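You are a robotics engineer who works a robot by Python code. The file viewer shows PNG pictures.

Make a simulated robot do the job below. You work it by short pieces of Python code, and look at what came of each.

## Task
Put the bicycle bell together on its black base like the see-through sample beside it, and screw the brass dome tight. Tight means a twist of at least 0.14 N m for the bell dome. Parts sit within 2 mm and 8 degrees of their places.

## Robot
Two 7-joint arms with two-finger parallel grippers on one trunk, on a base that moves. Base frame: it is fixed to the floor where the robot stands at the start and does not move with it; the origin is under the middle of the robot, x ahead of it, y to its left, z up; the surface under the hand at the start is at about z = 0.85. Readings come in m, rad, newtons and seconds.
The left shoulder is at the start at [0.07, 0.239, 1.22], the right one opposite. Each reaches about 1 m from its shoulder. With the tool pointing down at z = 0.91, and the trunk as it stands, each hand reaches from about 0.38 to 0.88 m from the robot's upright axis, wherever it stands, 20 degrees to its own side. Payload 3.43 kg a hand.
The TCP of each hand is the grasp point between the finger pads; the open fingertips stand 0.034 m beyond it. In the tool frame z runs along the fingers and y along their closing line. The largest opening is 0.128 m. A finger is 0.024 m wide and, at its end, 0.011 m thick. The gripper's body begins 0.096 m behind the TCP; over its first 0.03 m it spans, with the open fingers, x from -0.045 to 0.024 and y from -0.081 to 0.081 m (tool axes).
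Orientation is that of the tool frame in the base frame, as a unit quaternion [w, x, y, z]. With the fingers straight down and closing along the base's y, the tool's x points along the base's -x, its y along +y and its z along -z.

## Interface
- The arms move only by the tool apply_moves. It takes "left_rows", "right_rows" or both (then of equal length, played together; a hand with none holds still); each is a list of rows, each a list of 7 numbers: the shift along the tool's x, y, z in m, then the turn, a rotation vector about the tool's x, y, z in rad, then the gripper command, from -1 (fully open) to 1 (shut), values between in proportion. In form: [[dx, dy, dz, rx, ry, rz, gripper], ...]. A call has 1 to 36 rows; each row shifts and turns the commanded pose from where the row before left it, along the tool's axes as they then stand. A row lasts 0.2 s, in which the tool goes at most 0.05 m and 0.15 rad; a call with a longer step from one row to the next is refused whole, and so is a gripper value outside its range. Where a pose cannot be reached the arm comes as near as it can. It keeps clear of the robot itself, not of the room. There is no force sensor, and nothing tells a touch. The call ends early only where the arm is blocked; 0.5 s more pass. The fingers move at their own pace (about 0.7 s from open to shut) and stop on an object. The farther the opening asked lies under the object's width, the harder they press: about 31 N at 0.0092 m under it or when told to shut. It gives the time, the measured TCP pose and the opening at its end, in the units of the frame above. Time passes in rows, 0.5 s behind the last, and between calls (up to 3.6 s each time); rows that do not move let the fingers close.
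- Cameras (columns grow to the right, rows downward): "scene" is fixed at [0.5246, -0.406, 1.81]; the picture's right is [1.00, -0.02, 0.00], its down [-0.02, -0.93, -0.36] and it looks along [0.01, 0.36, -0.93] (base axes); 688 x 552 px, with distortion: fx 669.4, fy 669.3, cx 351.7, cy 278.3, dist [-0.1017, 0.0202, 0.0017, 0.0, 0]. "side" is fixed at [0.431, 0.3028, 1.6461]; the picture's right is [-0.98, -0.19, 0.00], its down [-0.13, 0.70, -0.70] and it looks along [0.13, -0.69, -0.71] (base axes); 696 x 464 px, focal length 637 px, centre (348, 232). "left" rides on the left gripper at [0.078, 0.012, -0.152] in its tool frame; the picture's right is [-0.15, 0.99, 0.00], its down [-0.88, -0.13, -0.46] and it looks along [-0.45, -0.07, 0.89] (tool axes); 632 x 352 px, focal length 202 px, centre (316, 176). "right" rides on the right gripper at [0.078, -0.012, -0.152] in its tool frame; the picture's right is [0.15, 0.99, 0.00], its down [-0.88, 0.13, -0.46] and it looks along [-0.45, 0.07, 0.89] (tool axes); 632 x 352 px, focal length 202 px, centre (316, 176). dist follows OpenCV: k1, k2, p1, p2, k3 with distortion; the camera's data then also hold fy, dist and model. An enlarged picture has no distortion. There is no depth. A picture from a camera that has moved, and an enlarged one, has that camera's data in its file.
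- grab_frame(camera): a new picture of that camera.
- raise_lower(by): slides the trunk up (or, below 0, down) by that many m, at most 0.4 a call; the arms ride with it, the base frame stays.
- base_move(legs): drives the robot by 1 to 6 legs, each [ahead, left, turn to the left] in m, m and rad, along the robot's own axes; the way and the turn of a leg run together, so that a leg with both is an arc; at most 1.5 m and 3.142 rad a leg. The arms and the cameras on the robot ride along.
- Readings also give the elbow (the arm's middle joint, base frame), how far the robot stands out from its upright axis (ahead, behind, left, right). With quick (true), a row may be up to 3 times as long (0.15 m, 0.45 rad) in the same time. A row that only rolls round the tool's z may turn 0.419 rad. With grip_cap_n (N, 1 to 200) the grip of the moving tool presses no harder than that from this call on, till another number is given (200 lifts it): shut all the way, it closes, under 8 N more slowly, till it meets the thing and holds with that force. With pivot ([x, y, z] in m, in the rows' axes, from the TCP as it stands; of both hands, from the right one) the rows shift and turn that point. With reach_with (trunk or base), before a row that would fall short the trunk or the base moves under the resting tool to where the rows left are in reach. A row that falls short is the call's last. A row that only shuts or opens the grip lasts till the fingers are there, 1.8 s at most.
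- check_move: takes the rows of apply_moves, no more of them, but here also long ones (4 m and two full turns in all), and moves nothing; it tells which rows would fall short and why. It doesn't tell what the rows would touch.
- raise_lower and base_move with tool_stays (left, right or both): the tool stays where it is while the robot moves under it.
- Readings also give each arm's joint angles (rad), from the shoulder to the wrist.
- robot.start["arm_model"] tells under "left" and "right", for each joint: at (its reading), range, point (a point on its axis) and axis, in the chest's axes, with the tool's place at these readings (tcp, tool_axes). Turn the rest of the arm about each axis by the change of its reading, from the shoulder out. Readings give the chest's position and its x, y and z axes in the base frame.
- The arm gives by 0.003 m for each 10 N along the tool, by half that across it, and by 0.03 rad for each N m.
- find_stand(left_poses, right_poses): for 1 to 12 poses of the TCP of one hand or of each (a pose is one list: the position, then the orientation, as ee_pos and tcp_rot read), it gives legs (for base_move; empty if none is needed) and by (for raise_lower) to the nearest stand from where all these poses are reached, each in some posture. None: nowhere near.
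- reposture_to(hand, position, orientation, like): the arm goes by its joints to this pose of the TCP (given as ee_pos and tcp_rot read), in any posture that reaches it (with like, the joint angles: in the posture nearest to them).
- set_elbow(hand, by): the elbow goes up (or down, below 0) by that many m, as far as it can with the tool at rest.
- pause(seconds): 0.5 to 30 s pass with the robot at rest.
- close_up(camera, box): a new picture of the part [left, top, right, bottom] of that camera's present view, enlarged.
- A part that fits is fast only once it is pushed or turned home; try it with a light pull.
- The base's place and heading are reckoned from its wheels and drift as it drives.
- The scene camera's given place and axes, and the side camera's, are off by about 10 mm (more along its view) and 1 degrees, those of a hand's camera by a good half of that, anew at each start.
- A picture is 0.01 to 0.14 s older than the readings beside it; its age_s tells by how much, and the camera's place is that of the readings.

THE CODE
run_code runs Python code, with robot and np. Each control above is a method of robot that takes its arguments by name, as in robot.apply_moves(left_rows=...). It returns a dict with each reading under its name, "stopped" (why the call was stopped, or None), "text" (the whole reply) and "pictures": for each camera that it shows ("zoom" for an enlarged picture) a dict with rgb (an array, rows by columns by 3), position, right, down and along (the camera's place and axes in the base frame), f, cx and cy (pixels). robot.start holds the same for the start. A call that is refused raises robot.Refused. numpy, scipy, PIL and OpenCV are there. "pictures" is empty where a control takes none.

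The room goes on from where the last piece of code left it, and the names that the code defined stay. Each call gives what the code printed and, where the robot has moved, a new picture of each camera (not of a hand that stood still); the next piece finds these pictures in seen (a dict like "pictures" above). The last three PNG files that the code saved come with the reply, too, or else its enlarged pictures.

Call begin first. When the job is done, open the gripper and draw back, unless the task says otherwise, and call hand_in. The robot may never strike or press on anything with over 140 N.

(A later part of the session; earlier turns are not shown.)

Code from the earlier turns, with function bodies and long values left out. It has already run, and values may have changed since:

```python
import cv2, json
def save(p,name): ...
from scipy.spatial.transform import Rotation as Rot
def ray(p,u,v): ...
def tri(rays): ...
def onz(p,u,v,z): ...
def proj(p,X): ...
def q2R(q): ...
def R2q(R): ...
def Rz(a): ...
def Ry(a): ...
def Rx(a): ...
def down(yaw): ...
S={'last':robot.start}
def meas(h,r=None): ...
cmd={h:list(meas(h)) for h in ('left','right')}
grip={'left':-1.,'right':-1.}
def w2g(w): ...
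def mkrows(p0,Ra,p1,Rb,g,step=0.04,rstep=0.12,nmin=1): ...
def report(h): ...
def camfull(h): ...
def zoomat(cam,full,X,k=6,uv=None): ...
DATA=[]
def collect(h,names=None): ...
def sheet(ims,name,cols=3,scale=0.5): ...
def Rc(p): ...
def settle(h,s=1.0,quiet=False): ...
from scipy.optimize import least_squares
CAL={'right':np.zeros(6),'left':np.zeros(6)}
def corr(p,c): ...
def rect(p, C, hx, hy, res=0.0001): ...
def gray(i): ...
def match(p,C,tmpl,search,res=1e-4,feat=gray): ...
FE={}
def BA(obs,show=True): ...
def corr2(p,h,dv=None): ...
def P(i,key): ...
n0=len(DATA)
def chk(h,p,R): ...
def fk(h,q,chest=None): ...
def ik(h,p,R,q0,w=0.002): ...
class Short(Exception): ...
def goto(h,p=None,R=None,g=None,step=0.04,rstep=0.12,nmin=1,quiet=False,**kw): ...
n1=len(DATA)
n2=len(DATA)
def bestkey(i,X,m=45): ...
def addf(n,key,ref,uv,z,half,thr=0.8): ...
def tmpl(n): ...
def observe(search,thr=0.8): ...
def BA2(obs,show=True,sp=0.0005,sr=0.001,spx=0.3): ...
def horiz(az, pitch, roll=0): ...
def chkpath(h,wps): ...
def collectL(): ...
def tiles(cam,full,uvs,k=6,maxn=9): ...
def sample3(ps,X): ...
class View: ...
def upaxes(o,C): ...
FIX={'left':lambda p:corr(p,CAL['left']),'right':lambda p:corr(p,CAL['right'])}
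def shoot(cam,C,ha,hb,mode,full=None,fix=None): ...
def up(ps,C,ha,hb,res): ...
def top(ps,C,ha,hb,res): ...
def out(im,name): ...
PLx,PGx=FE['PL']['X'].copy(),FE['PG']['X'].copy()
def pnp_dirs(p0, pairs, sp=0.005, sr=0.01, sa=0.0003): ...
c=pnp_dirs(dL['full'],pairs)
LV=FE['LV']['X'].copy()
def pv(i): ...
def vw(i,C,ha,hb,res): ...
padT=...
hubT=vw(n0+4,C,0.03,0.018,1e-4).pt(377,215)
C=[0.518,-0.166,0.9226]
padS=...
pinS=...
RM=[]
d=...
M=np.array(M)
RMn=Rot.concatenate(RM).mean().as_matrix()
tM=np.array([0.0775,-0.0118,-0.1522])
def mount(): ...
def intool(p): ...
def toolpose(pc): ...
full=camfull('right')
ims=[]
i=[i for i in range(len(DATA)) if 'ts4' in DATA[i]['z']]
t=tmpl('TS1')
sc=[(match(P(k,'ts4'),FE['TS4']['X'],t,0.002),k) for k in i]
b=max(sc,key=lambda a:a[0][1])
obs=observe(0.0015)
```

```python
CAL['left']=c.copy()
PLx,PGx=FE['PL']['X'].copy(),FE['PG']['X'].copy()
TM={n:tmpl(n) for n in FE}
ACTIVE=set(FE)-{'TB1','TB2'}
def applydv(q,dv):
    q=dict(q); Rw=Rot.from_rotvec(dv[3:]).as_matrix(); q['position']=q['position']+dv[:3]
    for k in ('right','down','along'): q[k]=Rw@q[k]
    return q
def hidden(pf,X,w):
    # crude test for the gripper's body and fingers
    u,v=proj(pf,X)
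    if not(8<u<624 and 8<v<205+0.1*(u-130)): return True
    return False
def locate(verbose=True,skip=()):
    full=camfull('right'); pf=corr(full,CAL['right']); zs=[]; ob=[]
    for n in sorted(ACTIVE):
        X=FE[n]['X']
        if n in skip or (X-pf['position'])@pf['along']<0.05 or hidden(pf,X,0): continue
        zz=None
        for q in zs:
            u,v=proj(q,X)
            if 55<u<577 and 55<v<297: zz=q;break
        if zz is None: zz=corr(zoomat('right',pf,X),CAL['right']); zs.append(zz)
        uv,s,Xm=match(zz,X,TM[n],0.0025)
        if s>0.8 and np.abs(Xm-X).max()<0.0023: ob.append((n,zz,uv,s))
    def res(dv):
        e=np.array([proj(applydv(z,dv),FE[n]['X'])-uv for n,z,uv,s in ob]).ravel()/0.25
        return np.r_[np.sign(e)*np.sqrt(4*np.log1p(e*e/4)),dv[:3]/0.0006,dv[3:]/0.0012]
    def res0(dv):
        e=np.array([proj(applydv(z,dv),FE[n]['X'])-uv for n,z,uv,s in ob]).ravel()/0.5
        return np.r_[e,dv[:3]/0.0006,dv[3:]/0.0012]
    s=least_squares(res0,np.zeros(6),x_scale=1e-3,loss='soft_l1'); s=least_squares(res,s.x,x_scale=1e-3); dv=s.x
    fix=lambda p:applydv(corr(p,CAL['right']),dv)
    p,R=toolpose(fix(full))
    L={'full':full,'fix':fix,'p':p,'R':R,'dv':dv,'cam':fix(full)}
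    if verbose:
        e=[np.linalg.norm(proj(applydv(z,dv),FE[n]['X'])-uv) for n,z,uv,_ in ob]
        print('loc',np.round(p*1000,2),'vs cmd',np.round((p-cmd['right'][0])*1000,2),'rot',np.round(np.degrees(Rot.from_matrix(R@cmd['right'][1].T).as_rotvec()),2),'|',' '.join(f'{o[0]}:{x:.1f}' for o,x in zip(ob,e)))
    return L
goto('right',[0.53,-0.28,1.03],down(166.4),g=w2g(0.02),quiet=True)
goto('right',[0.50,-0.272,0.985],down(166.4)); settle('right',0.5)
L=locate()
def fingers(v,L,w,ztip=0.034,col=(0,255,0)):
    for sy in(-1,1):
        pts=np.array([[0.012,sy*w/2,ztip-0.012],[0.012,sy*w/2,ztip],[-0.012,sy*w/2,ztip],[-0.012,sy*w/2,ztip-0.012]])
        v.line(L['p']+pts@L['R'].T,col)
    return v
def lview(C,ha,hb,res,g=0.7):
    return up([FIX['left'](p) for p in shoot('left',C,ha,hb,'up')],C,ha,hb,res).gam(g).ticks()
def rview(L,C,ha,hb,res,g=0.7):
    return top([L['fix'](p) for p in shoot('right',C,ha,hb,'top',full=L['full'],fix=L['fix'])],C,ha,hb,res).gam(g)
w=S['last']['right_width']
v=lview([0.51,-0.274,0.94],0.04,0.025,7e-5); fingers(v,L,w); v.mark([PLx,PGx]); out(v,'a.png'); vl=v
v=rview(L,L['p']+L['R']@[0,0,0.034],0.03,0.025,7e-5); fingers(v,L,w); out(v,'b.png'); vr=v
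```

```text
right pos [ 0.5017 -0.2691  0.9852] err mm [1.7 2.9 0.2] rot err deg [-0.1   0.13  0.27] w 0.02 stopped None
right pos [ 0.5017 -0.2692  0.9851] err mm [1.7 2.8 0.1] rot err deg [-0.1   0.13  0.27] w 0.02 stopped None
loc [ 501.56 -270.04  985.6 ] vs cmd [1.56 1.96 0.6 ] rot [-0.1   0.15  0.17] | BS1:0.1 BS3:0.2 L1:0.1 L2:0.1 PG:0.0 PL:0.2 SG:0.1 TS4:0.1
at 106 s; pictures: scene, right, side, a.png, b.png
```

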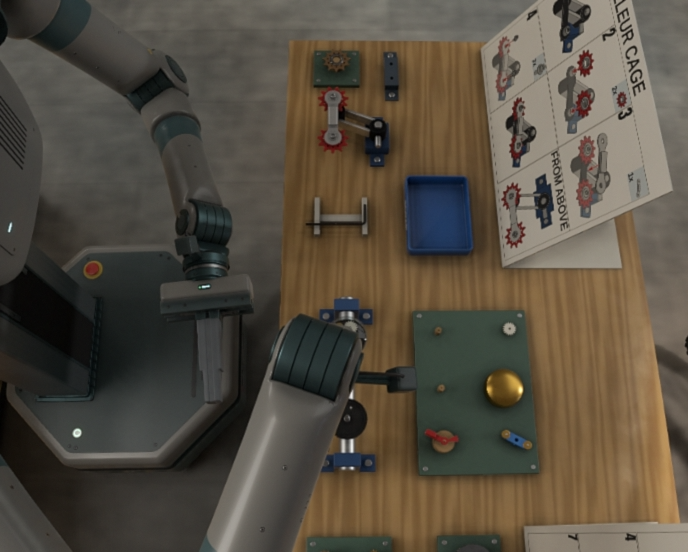

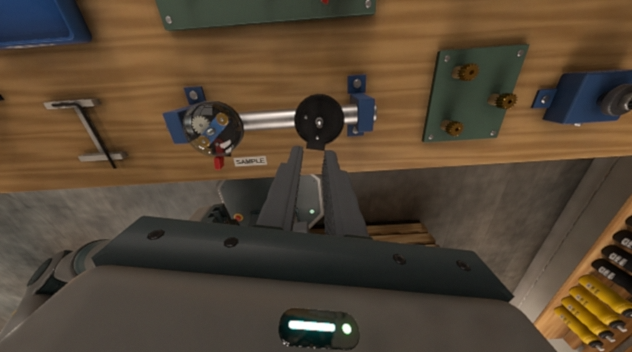

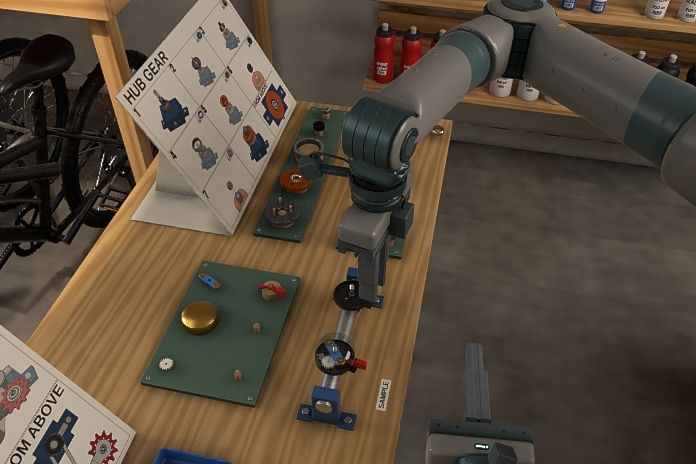

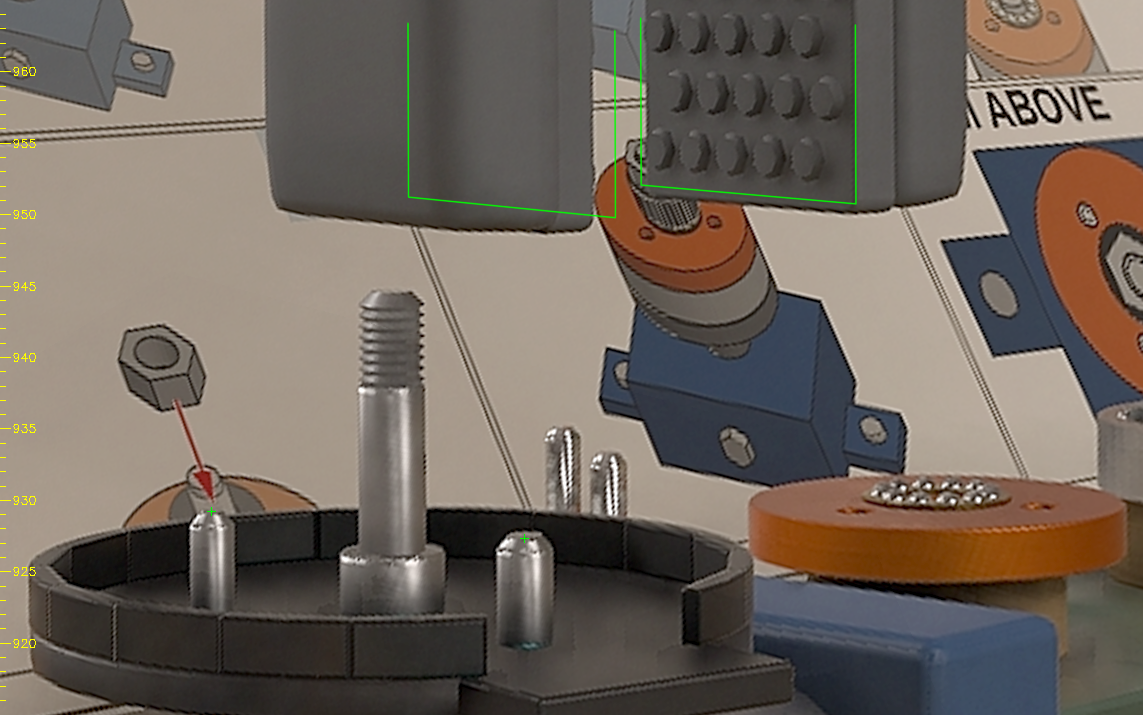

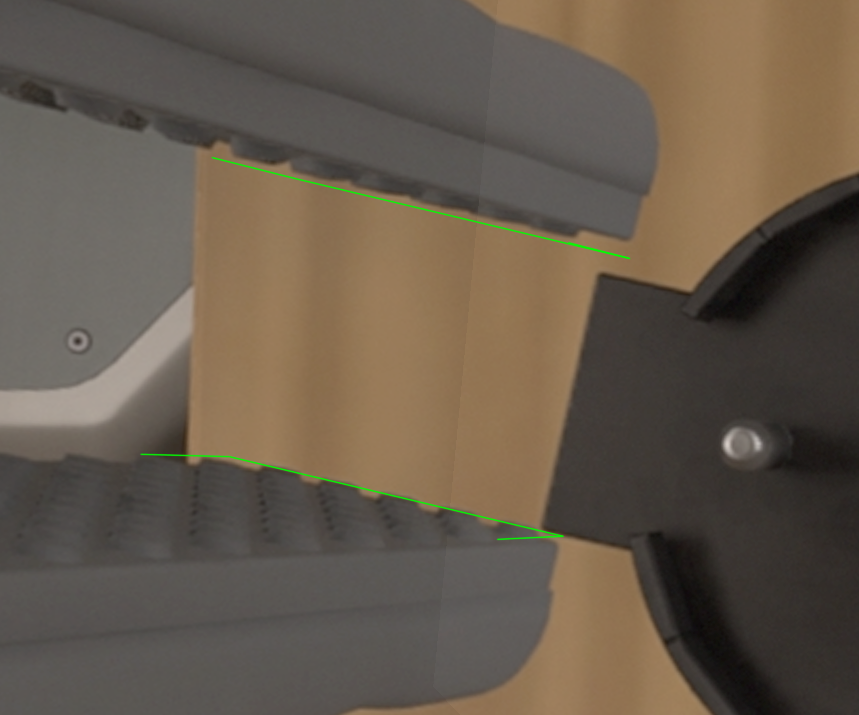

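```python
tM=tM+np.array([0,0.0003,-0.0007])
def servo(p,R,tol=0.00025,rtol=0.2,n=4,skip=(),axes=(1,1,1)):
    p=np.array(p,float)
    for k in range(n+1):
        settle('right',0.5,quiet=True); L=locate(False,skip)
        e=(p-L['p'])*np.array(axes); er=Rot.from_matrix(R@L['R'].T).as_rotvec()
        print(' servo err mm',np.round(e*1000,2),'deg',np.round(np.degrees(er),2),'cmd-true',np.round((cmd['right'][0]-L['p'])*1000,2))
        if (np.abs(e).max()<tol and np.degrees(np.abs(er).max())<rtol) or k==n: break
        assert np.abs(e).max()<0.008
        goto('right',cmd['right'][0]+e,Rot.from_rotvec(er).as_matrix()@cmd['right'][1],quiet=True)
    return L
def shift(d,**kw): return goto('right',cmd['right'][0]+np.array(d,float),quiet=True,**kw)
aL=152.1; uL=np.array([np.cos(np.radians(aL)),np.sin(np.radians(aL)),0])
gL=hubT+uL*0.0222; gL[2]=hubT[2]-0.0036+0.003+0.034; print(gL)
goto('right',[0.52,-0.28,1.02],down(160),quiet=True)
goto('right',[gL[0],gL[1],1.0],down(aL),quiet=True)
goto('right',gL+[0,0,0.02],down(aL),step=0.02)
L=servo(gL+[0,0,0.02],down(aL))
v=rview(L,hubT+[-0.008,0.004,0],0.035,0.025,7e-5); fingers(v,L,0.02); v.circ(hubT,0.00215); out(v,'a.png')
```

```text
[ 0.6473 -0.2976  0.9108]
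right pos [ 0.6472 -0.2971  0.9311] err mm [-0.09  0.55  0.27] rot err deg [ 0.06  0.22 -0.01] w 0.02 stopped None
 servo err mm [-1.25 -1.32  0.4 ] deg [-0.17 -0.16 -0.14] cmd-true [-1.25 -1.32  0.4 ]
 servo err mm [-0.28 -0.57 -0.43] deg [-0.12 -0.15 -0.15] cmd-true [-1.52 -1.89 -0.04]
 servo err mm [0.61 0.08 0.32] deg [0.29 0.27 0.36] cmd-true [-0.91 -1.81  0.29]
 servo err mm [0.58 0.03 0.75] deg [-0.3   0.26 -0.14] cmd-true [-0.34 -1.78  1.03]
 servo err mm [-0.93 -0.35 -0.24] deg [ 0.26 -0.36 -0.17] cmd-true [-1.26 -2.13  0.79]
at 115 s; pictures: scene, right, side, a.png
```

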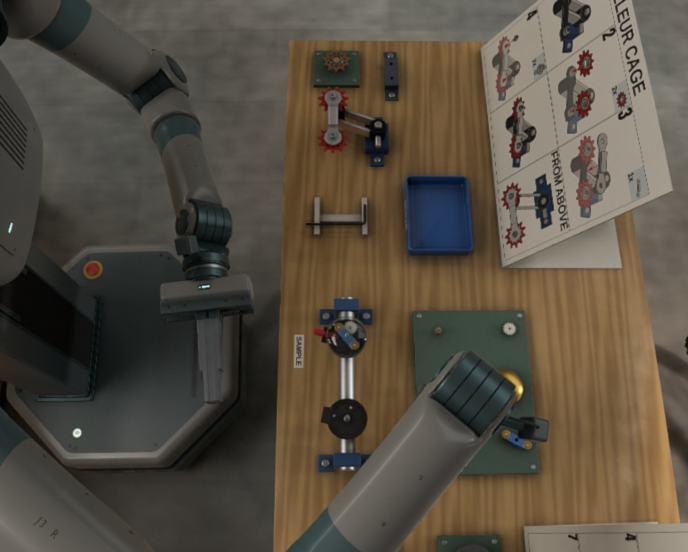

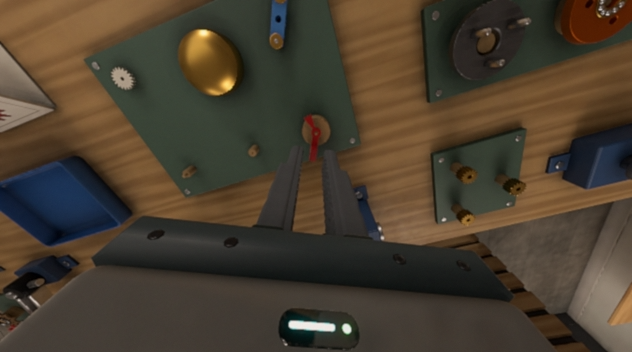

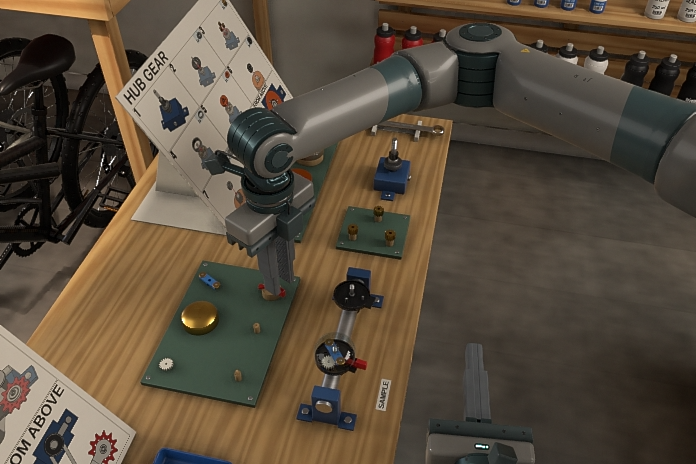

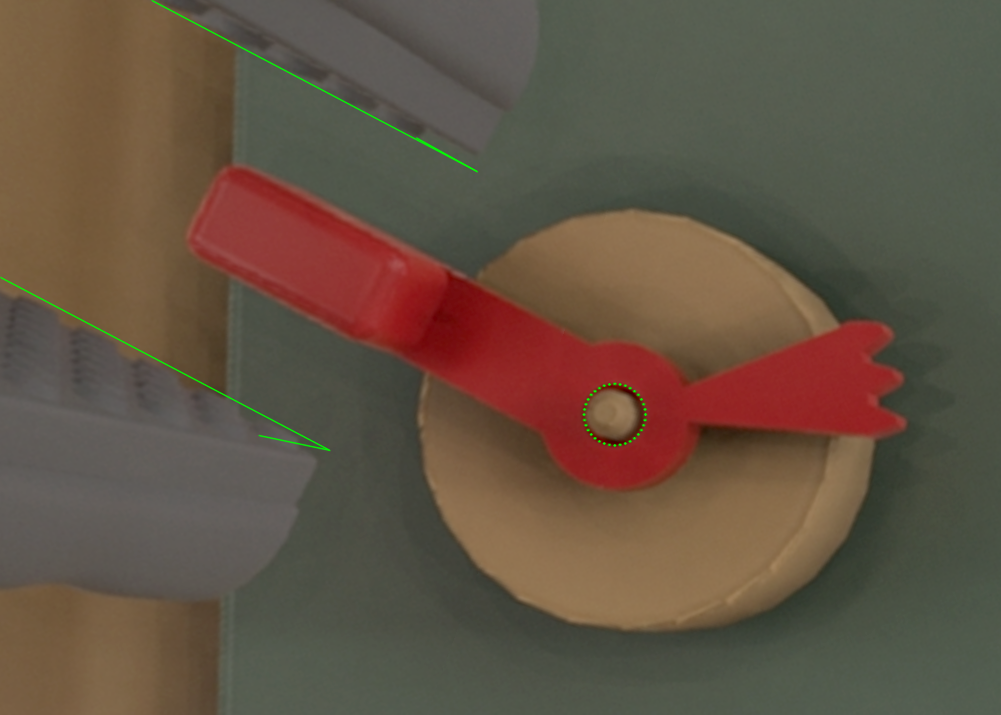

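```python
def tipof(L): return L['p']+L['R']@[0,0,0.034]
L=locate(False); t0=tipof(L); c0=cmd['right'][0].copy()
for d in [(0,0,0),(-.3,0,0),(-.3,0,0),(-.3,0,0),(-.3,0,0),(.3,0,0),(.3,0,0),(.3,0,0),(.3,0,0),(0,.3,0),(0,.3,0),(0,.3,0),(0,-.3,0),(0,-.3,0),(0,-.3,0),(0,0,-1),(0,0,-1),(0,0,-1),(0,0,1),(0,0,1),(0,0,1)]:
    shift(np.array(d)/1000); L=locate(False)
    print(np.round((cmd['right'][0]-c0)*1000,2),np.round((tipof(L)-t0)*1000,2),np.round(np.degrees(Rot.from_matrix(L['R']@down(aL).T).as_rotvec()),2),S['last']['chest position'])
```

```text
[0. 0. 0.] [0.04 0.12 0.03] [-0.26  0.35  0.17] [0.0046, -0.0014, 1.22]
[-0.3  0.   0. ] [0.04 0.15 0.02] [-0.26  0.35  0.18] [0.0046, -0.0014, 1.22]
[-0.6  0.   0. ] [-0.72 -0.44 -0.29] [-0.2   0.36  0.17] [0.0046, -0.0014, 1.22]
[-0.9  0.   0. ] [-0.97 -0.65 -0.36] [-0.18  0.35  0.18] [0.0045, -0.0014, 1.22]
[-1.2  0.   0. ] [-0.98 -0.73 -0.42] [-0.2   0.36  0.17] [0.0046, -0.0014, 1.22]
[-0.9  0.   0. ] [-0.97 -0.77 -0.43] [-0.2   0.36  0.16] [0.0046, -0.0014, 1.22]
[-0.6  0.   0. ] [-0.06 -0.87 -0.02] [-0.15  0.33  0.13] [0.0046, -0.0014, 1.22]
[-0.3  0.   0. ] [ 0.04 -0.83  0.17] [-0.16  0.33  0.14] [0.0046, -0.0014, 1.22]
[0. 0. 0.] [ 0.09 -0.76  0.63] [-0.16  0.35  0.15] [0.0046, -0.0014, 1.22]
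[0.  0.3 0. ] [ 0.1  -0.68  0.85] [-0.15  0.35  0.15] [0.0046, -0.0014, 1.22]
[0.  0.6 0. ] [ 1.13 -0.7   0.69] [-0.14  0.35  0.13] [0.0046, -0.0014, 1.22]
[0.  0.9 0. ] [ 0.33 -0.41  0.28] [-0.18  0.32  0.17] [0.0045, -0.0014, 1.22]
[0.  0.6 0. ] [ 0.62 -0.31  0.01] [-0.18  0.34  0.15] [0.0046, -0.0014, 1.22]
[0.  0.3 0. ] [-0.27 -0.07 -0.17] [-0.21  0.34  0.19] [0.0045, -0.0014, 1.22]
[0. 0. 0.] [-0.01 -0.9  -0.48] [-0.19  0.32  0.16] [0.0046, -0.0014, 1.22]
[ 0.  0. -1.] [-0.03 -0.98 -0.51] [-0.18  0.32  0.15] [0.0046, -0.0014, 1.22]
[ 0.  0. -2.] [ 0.04 -1.45 -2.28] [-0.15  0.35  0.16] [0.0046, -0.0014, 1.22]
[ 0.  0. -3.] [ 0.23 -0.53 -3.44] [-0.23  0.39  0.17] [0.0046, -0.0014, 1.22]
[ 0.  0. -2.] [ 0.22 -1.03 -3.3 ] [-0.21  0.39  0.18] [0.0046, -0.0014, 1.22]
[ 0.  0. -1.] [ 0.18 -1.25 -1.64] [-0.14  0.33  0.14] [0.0045, -0.0014, 1.22]
[0. 0. 0.] [ 0.23 -1.15  0.46] [-0.17  0.28  0.17] [0.0044, -0.0021, 1.222]
at 125 s; pictures: scene, left, side, 582_zoom.png, 583_zoom.png, 584_zoom.png
```

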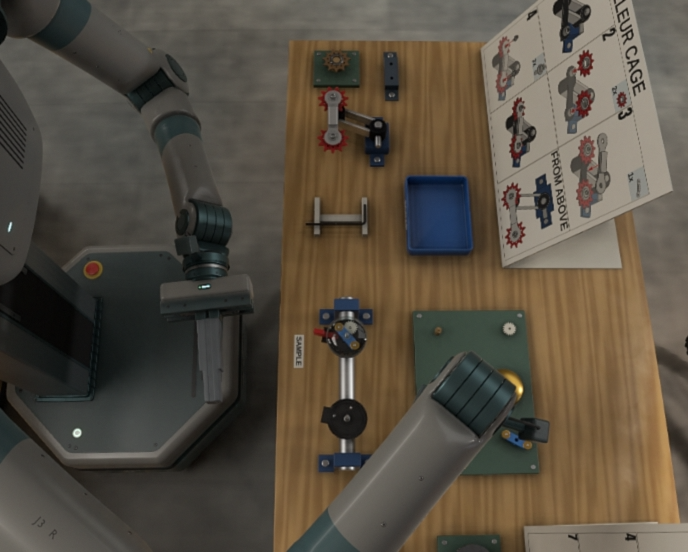

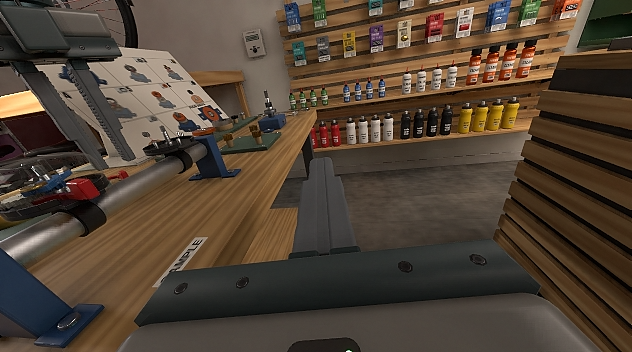

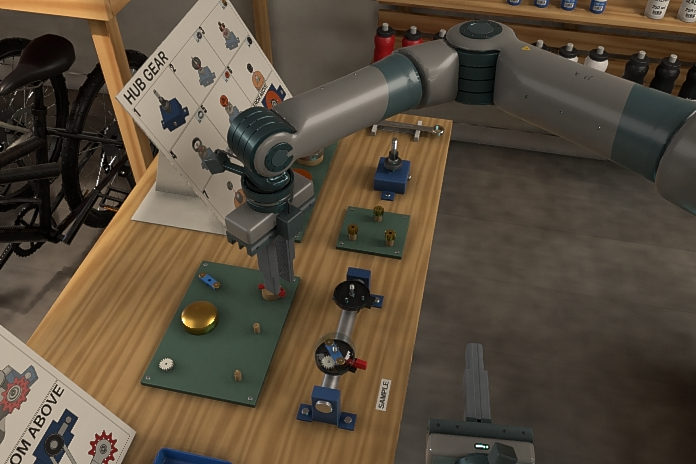

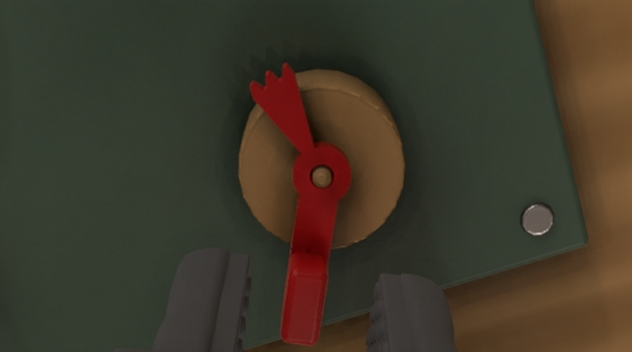

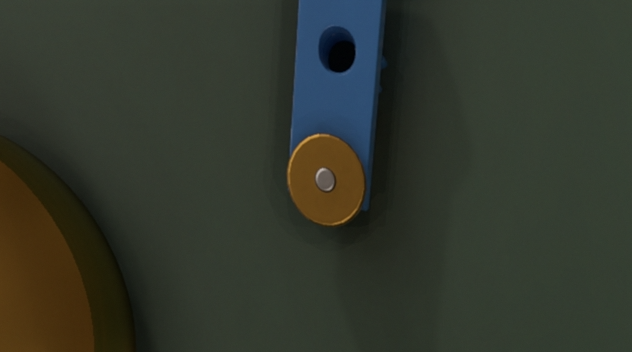

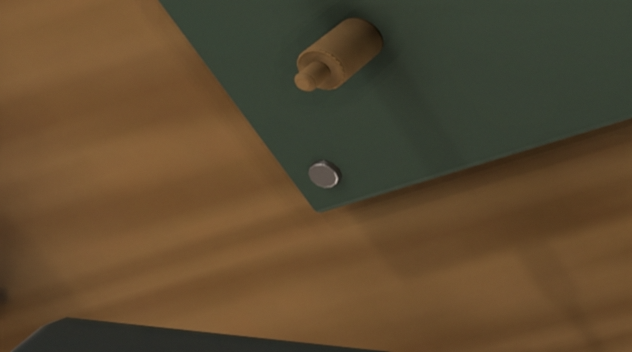

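```python
def servo(p,R,tol=0.0003,n=6,skip=(),off=(0,0,0.034),gain=0.6,ztol=None,rtol=0.25):
    # bring the tool point 'off' to p
    p=np.array(p,float); off=np.array(off,float)
    for k in range(n+1):
        L=locate(False,skip)
        e=p-(L['p']+L['R']@off); er=Rot.from_matrix(R@L['R'].T).as_rotvec()
        print(' servo err mm',np.round(e*1000,2),'deg',np.round(np.degrees(er),2))
        if (np.hypot(e[0],e[1])<tol and abs(e[2])<(ztol or 1.5*tol) and np.degrees(np.abs(er).max())<2*rtol) or k==n: break
        assert np.abs(e).max()<0.008
        g=1.0 if np.abs(e).max()>0.0015 else gain
        er=np.where(np.abs(er)>np.radians(rtol),er*0.5,0); Rn=Rot.from_rotvec(er).as_matrix()@cmd['right'][1]
        goto('right',cmd['right'][0]+g*e-(Rn-cmd['right'][1])@off,Rn,quiet=True)
    return L
tipL=gL-[0,0,0.034]
L=servo(tipL+[0,0,0.02],down(aL),tol=0.0006)
shift([0,0,-0.019],step=0.005)
L=servo(tipL,down(aL))
v=rview(L,hubT+[-0.008,0.004,0],0.035,0.025,7e-5); fingers(v,L,0.02); v.circ(hubT,0.00215); out(v,'a.png')
```

```text
servo err mm [-0.94  0.95 -0.7 ] deg [ 0.17 -0.28 -0.17]
 servo err mm [-0.06 -0.03 -0.47] deg [ 0.18 -0.28 -0.15]
 servo err mm [-1.13 -0.43 -2.25] deg [ 0.16 -0.35 -0.15]
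 servo err mm [0.04 0.09 0.23] deg [ 0.14  0.08 -0.18]
at 127 s; pictures: scene, right, left, side, a.png
```

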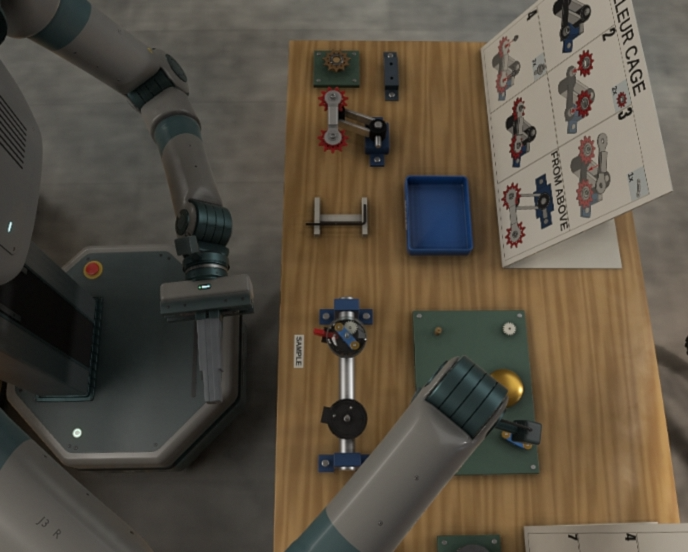

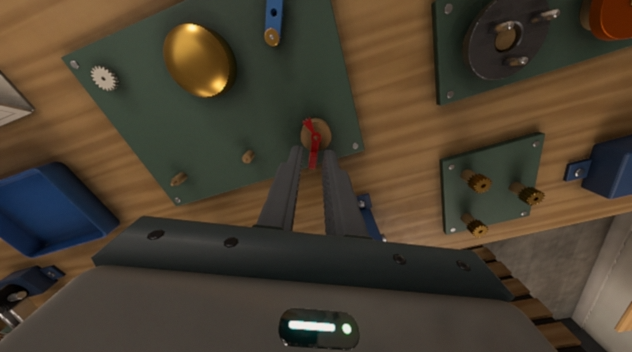

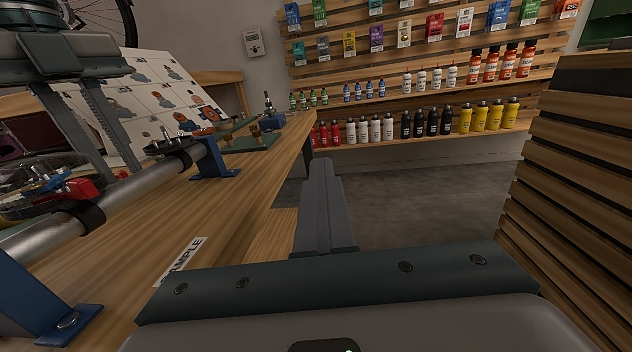

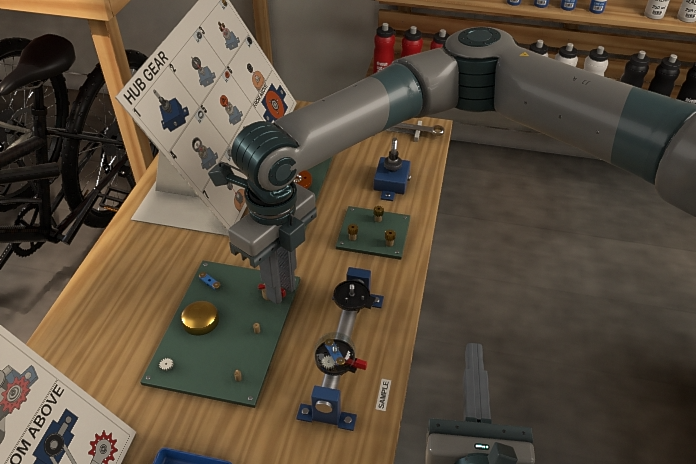

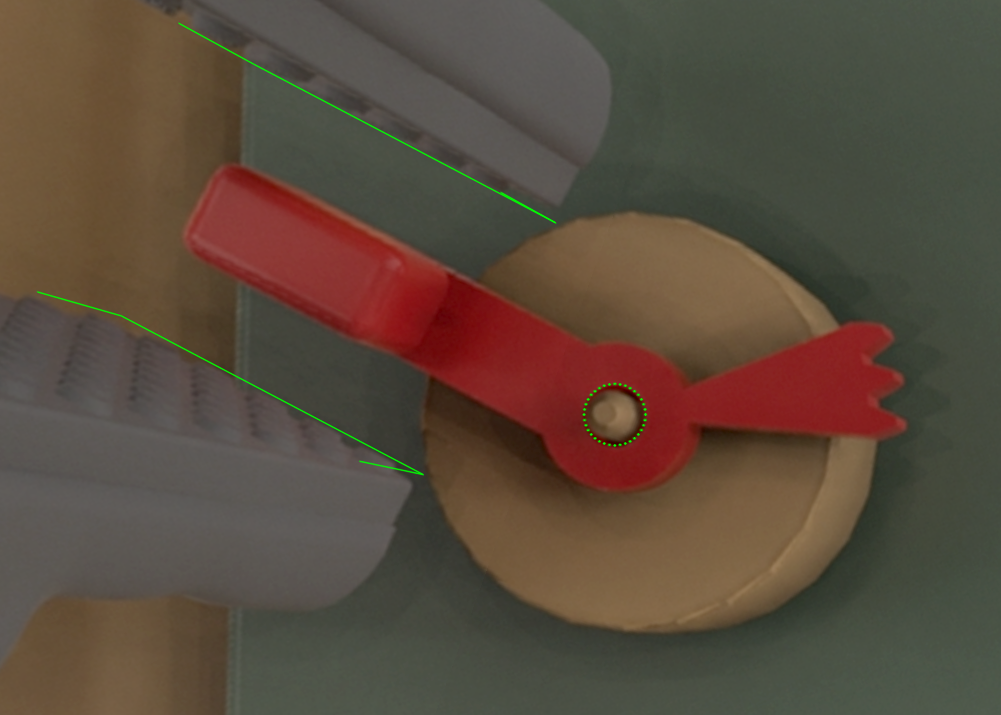

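```python
def setgrip(g,cap=None,extra=1):
    grip['right']=g; kw={} if cap is None else {'grip_cap_n':cap}
    r=robot.apply_moves(right_rows=[[0,0,0,0,0,0,g]]*(1+extra),**kw); S['last']=r
    print('width',r['right_width'],'stopped',r['stopped'],[l for l in r['text'].split('\n') if not any(l.startswith(k) for k in ('t:','left_','right_','trunk travel','robot x','stands out','chest','right joints allow','left joints allow'))])
ACTIVE.discard('LV')
setgrip(1.0,15); settle('right',0.5)
L=locate(); Lg=L
v=rview(L,hubT+[-0.008,0.004,0],0.035,0.025,7e-5); fingers(v,L,S['last']['right_width']); v.circ(hubT,0.00215); out(v,'a.png')
print('hub in tool',L['R'].T@(hubT-L['p']))
```

```text
width 0.0059 stopped None []
right pos [ 0.6472 -0.2981  0.9118] err mm [2.14 1.19 1.61] rot err deg [0.22 0.24 0.21] w 0.0059 stopped None
loc [ 647.38 -297.67  911.04] vs cmd [2.32 1.62 0.85] rot [0.31 0.12 0.21] | BS1:0.1 G:0.1 TS1:0.1 TS3:0.1
hub in tool [0.0221 0.0001 0.0336]
at 129 s; pictures: scene, right, side, a.png
```

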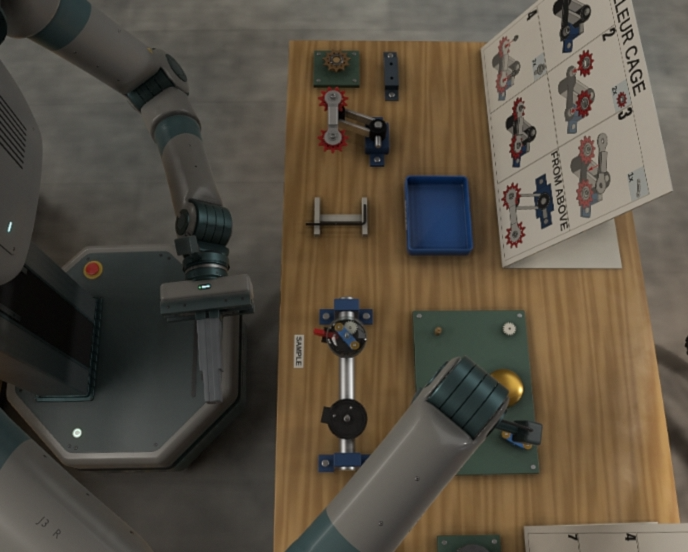

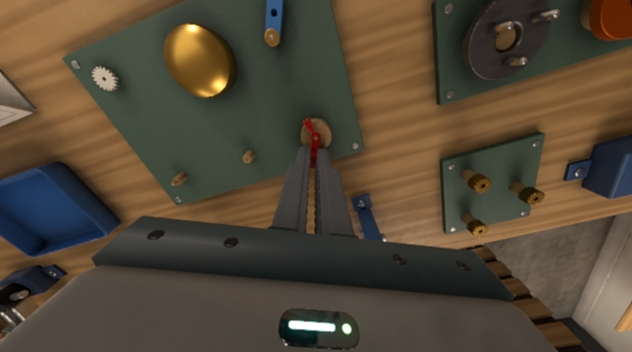

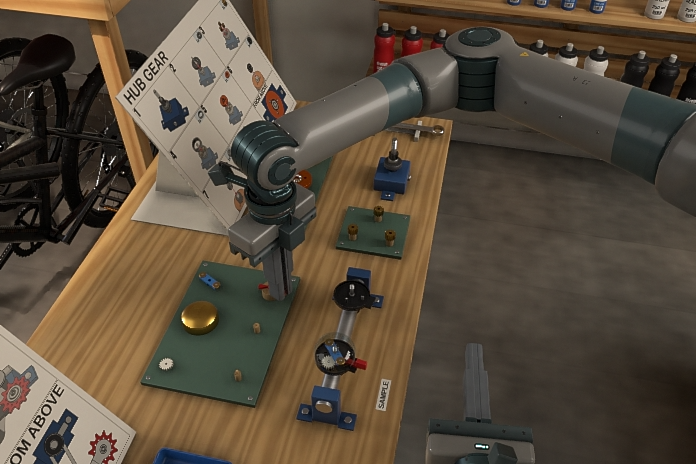

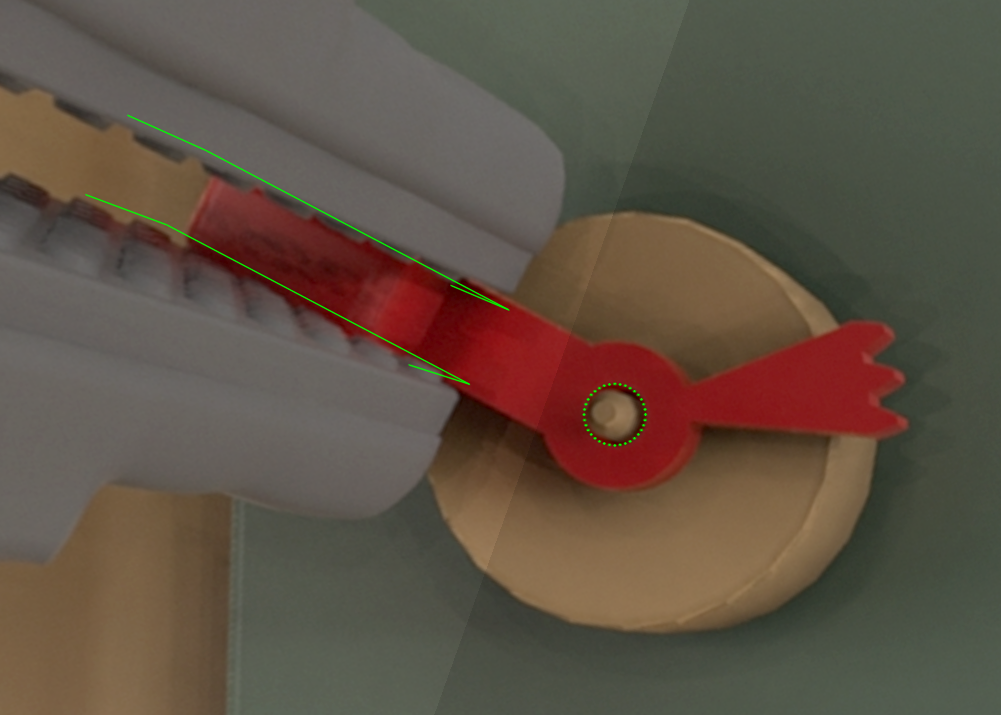

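```python
hubtool=Lg['R'].T@(hubT-Lg['p'])
def tview(C,ha,hb,res,g=0.7):
    full=camfull('right'); C=np.array(C,float); ea=np.array([0,1.,0]); eb=np.array([1.,0,0])
    cs=np.array([C+a*ha*ea+b*hb*eb for a in(-1,1) for b in(-1,1)])
    return View([intool(p) for p in tiles('right',full,proj(intool(full),cs))],C,ea,eb,ha,hb,res).gam(g)
v0=tview(hubtool,0.015,0.022,6e-5).circ(hubtool,0.00215)
shift([0,0,0.008],step=0.001); shift([0,0,0.02],step=0.005)
v1=tview(hubtool,0.015,0.022,6e-5).circ(hubtool,0.00215)
sheet([v0.im,v1.im],'a.png',cols=2,scale=1); report('right')
```

```text
right pos [ 0.646  -0.2992  0.9394] err mm [0.94 0.09 1.21] rot err deg [0.3  0.1  0.21] w 0.0059 stopped None
at 132 s; pictures: scene, right, side, a.png
```

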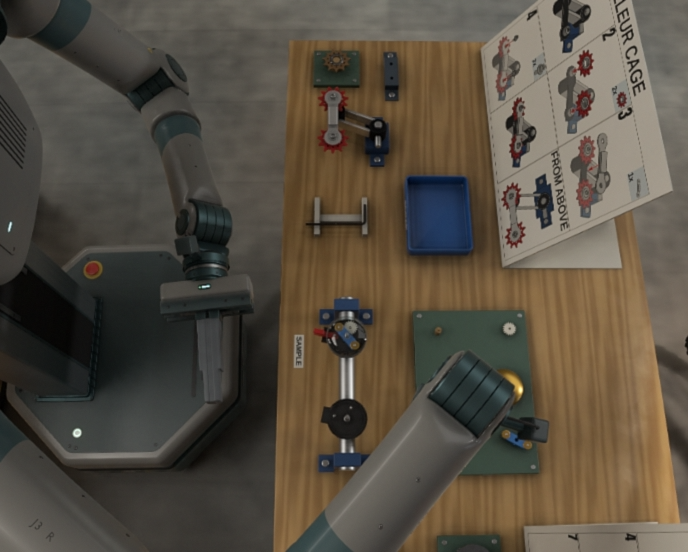

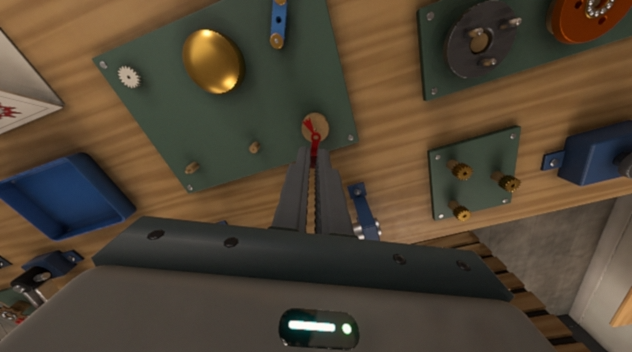

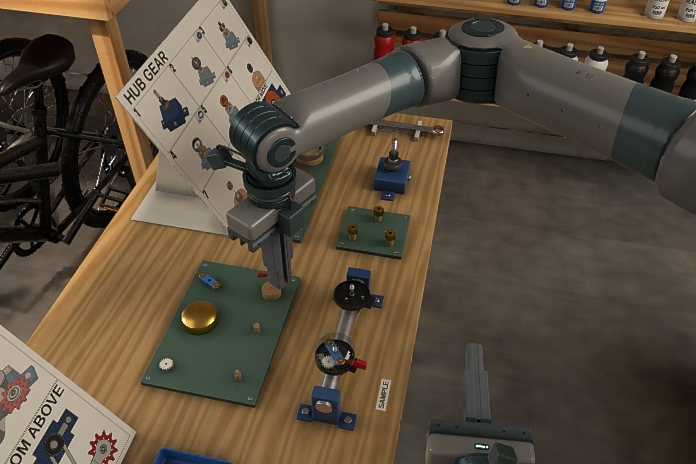

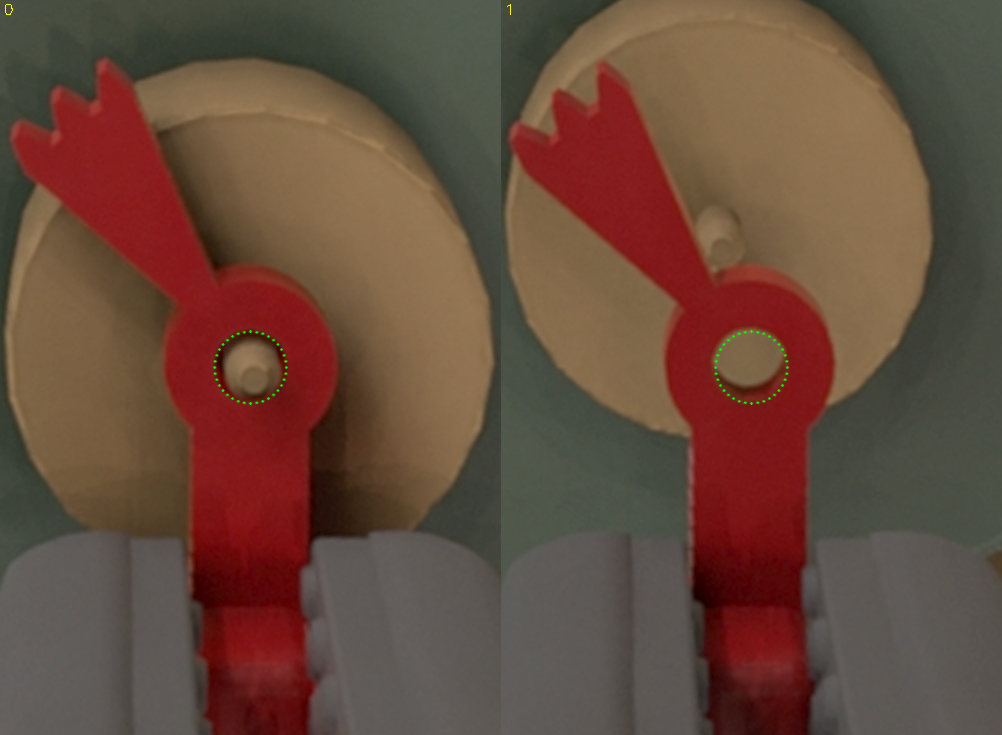

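```python
hubtool=hubtool+[0,-0.0001,0]
aB=166.5; RB=down(aB)
def tcpfor(X,R,off): return np.array(X)-R@np.array(off)
shift([0,0,0.065],step=0.02)
hov=np.array([PLx[0],PLx[1],0.9325])
goto('right',tcpfor(hov+[0,0,0.035],RB,hubtool),RB,step=0.025)
L=servo(hov+[0,0,0.035],RB,off=hubtool,tol=0.0008)
shift([0,0,-0.028],step=0.007)
L=servo(hov,RB,off=hubtool,skip=('PL','PG'))
H=L['p']+L['R']@hubtool
v=lview([0.516,-0.276,0.93],0.035,0.018,6e-5); fingers(v,L,S['last']['right_width']); v.mark([PLx,PGx]).circ(H,0.005).circ(H-[0,0,0.0036],0.005); out(v,'a.png')
v=rview(L,H,0.035,0.022,6e-5).circ(H,0.00215).circ(PLx,0.002,(255,255,0)); out(v,'b.png')
```

```text
right pos [ 0.494  -0.2714  1.0037] err mm [-0.45 -0.71  2.59] rot err deg [0.01 0.11 0.06] w 0.0059 stopped None
 servo err mm [-0.84  0.5  -2.59] deg [-0.08  0.01 -0.15]
 servo err mm [-1.02 -0.24  0.35] deg [-0.06 -0.14 -0.05]
 servo err mm [-0.88 -0.43  0.57] deg [-0.06 -0.11 -0.06]
 servo err mm [-0.22 -0.4   0.77] deg [-0.07 -0.11 -0.05]
 servo err mm [-0.19  0.01 -6.06] deg [-0.06 -0.11 -0.06]
 servo err mm [-0.02 -0.04  0.42] deg [-0.08 -0.18 -0.06]
at 139 s; pictures: scene, right, left, side, a.png, b.png
```

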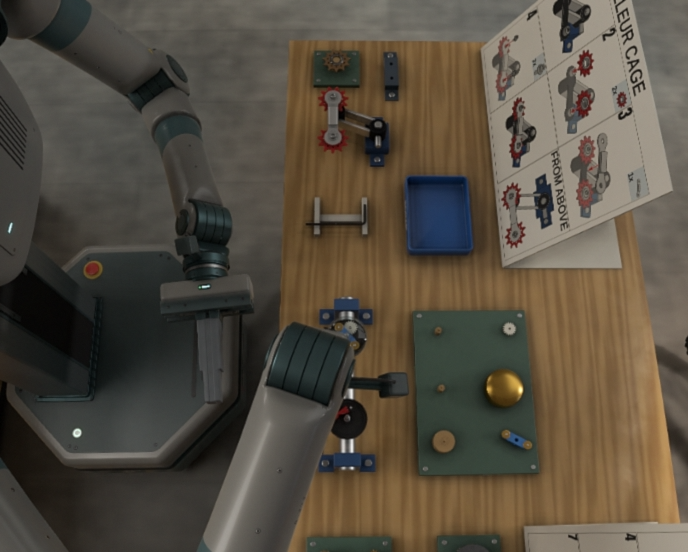

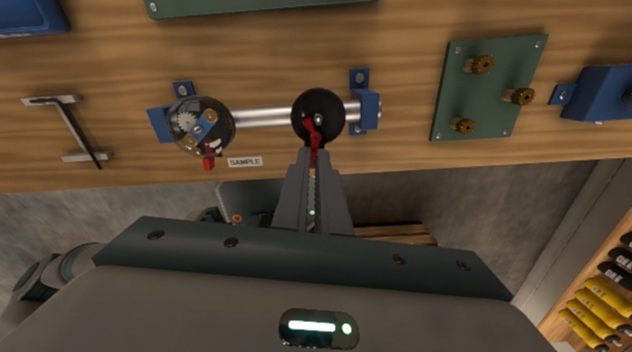

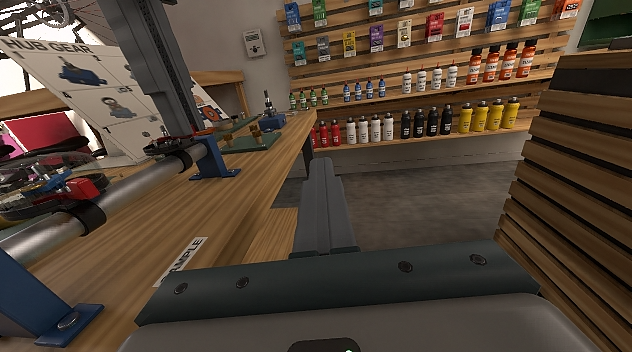

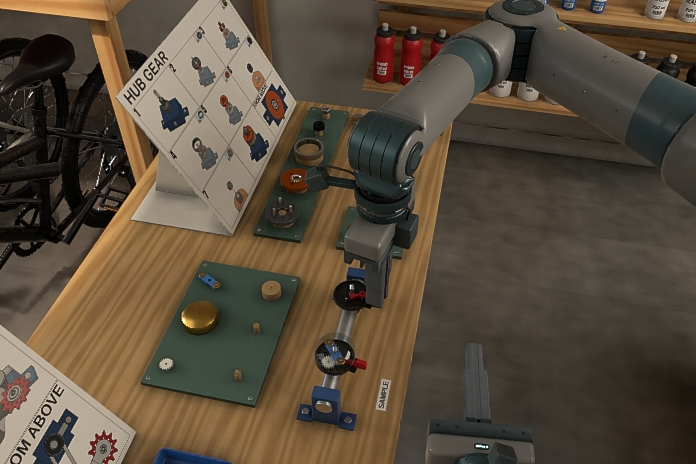

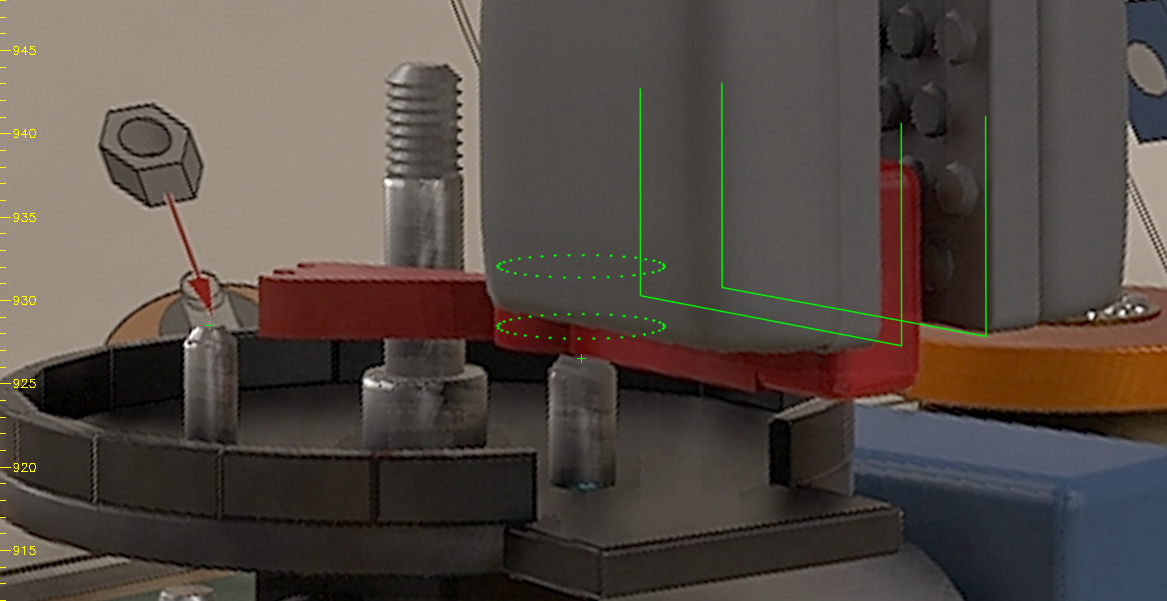

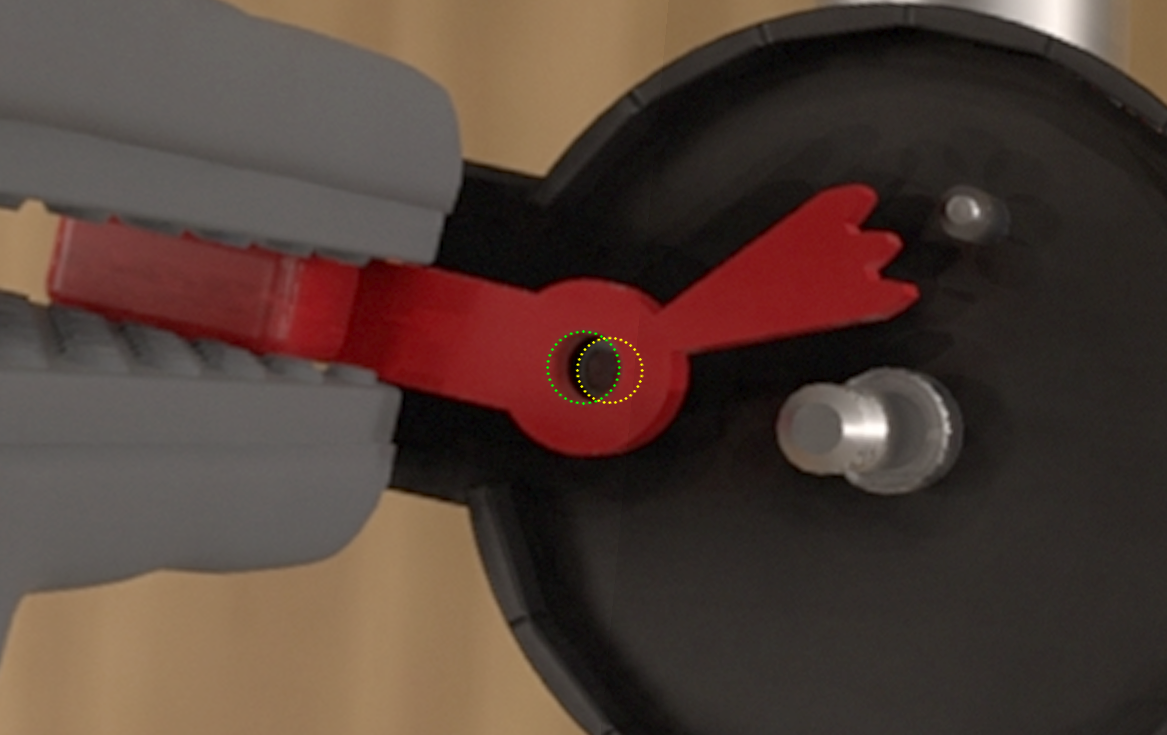

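```python
def descend(X,off,dz,n,skip=('PL','PG'),gain=0.4):
    L=locate(False,skip)
    for k in range(n):
        e=np.array(X)-(L['p']+L['R']@off)
        shift([gain*e[0],gain*e[1],-dz],nmin=2); L=locate(False,skip); H=L['p']+L['R']@off
        print(' at',np.round(H*1000,2),'xy err',np.round((H-X)[:2]*1000,2),'true-cmd',np.round((L['p']-cmd['right'][0])*1000,2),'rot',np.round(np.degrees(Rot.from_matrix(L['R']@cmd['right'][1].T).as_rotvec()),2),'w',S['last']['right_width'])
    return L
L=descend(PLx,hubtool,0.0015,4)
H=L['p']+L['R']@hubtool
v=lview([0.516,-0.276,0.93],0.035,0.018,6e-5); fingers(v,L,S['last']['right_width']); v.mark([PLx,PGx]); out(v,'a.png')
v=rview(L,H,0.035,0.022,6e-5).circ(H,0.00215).circ(PLx,0.002,(255,255,0)); out(v,'b.png')
```

```text
at [ 516.05 -275.7   930.8 ] xy err [0.08 0.12] true-cmd [ 2.33 -0.05  0.95] rot [0.08 0.12 0.06] w 0.0059
 at [ 515.83 -275.41  930.01] xy err [-0.14  0.41] true-cmd [2.07 0.39 1.6 ] rot [-0.03 -0.01 -0.02] w 0.0059
 at [ 515.83 -275.65  927.74] xy err [-0.14  0.17] true-cmd [2.01 0.32 0.82] rot [-0.05 -0.02  0.01] w 0.0059
 at [ 515.82 -275.74  925.56] xy err [-0.15  0.09] true-cmd [1.95 0.23 0.16] rot [ 0.03 -0.    0.05] w 0.0059
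at 142 s; pictures: scene, right, side, a.png, b.png
```

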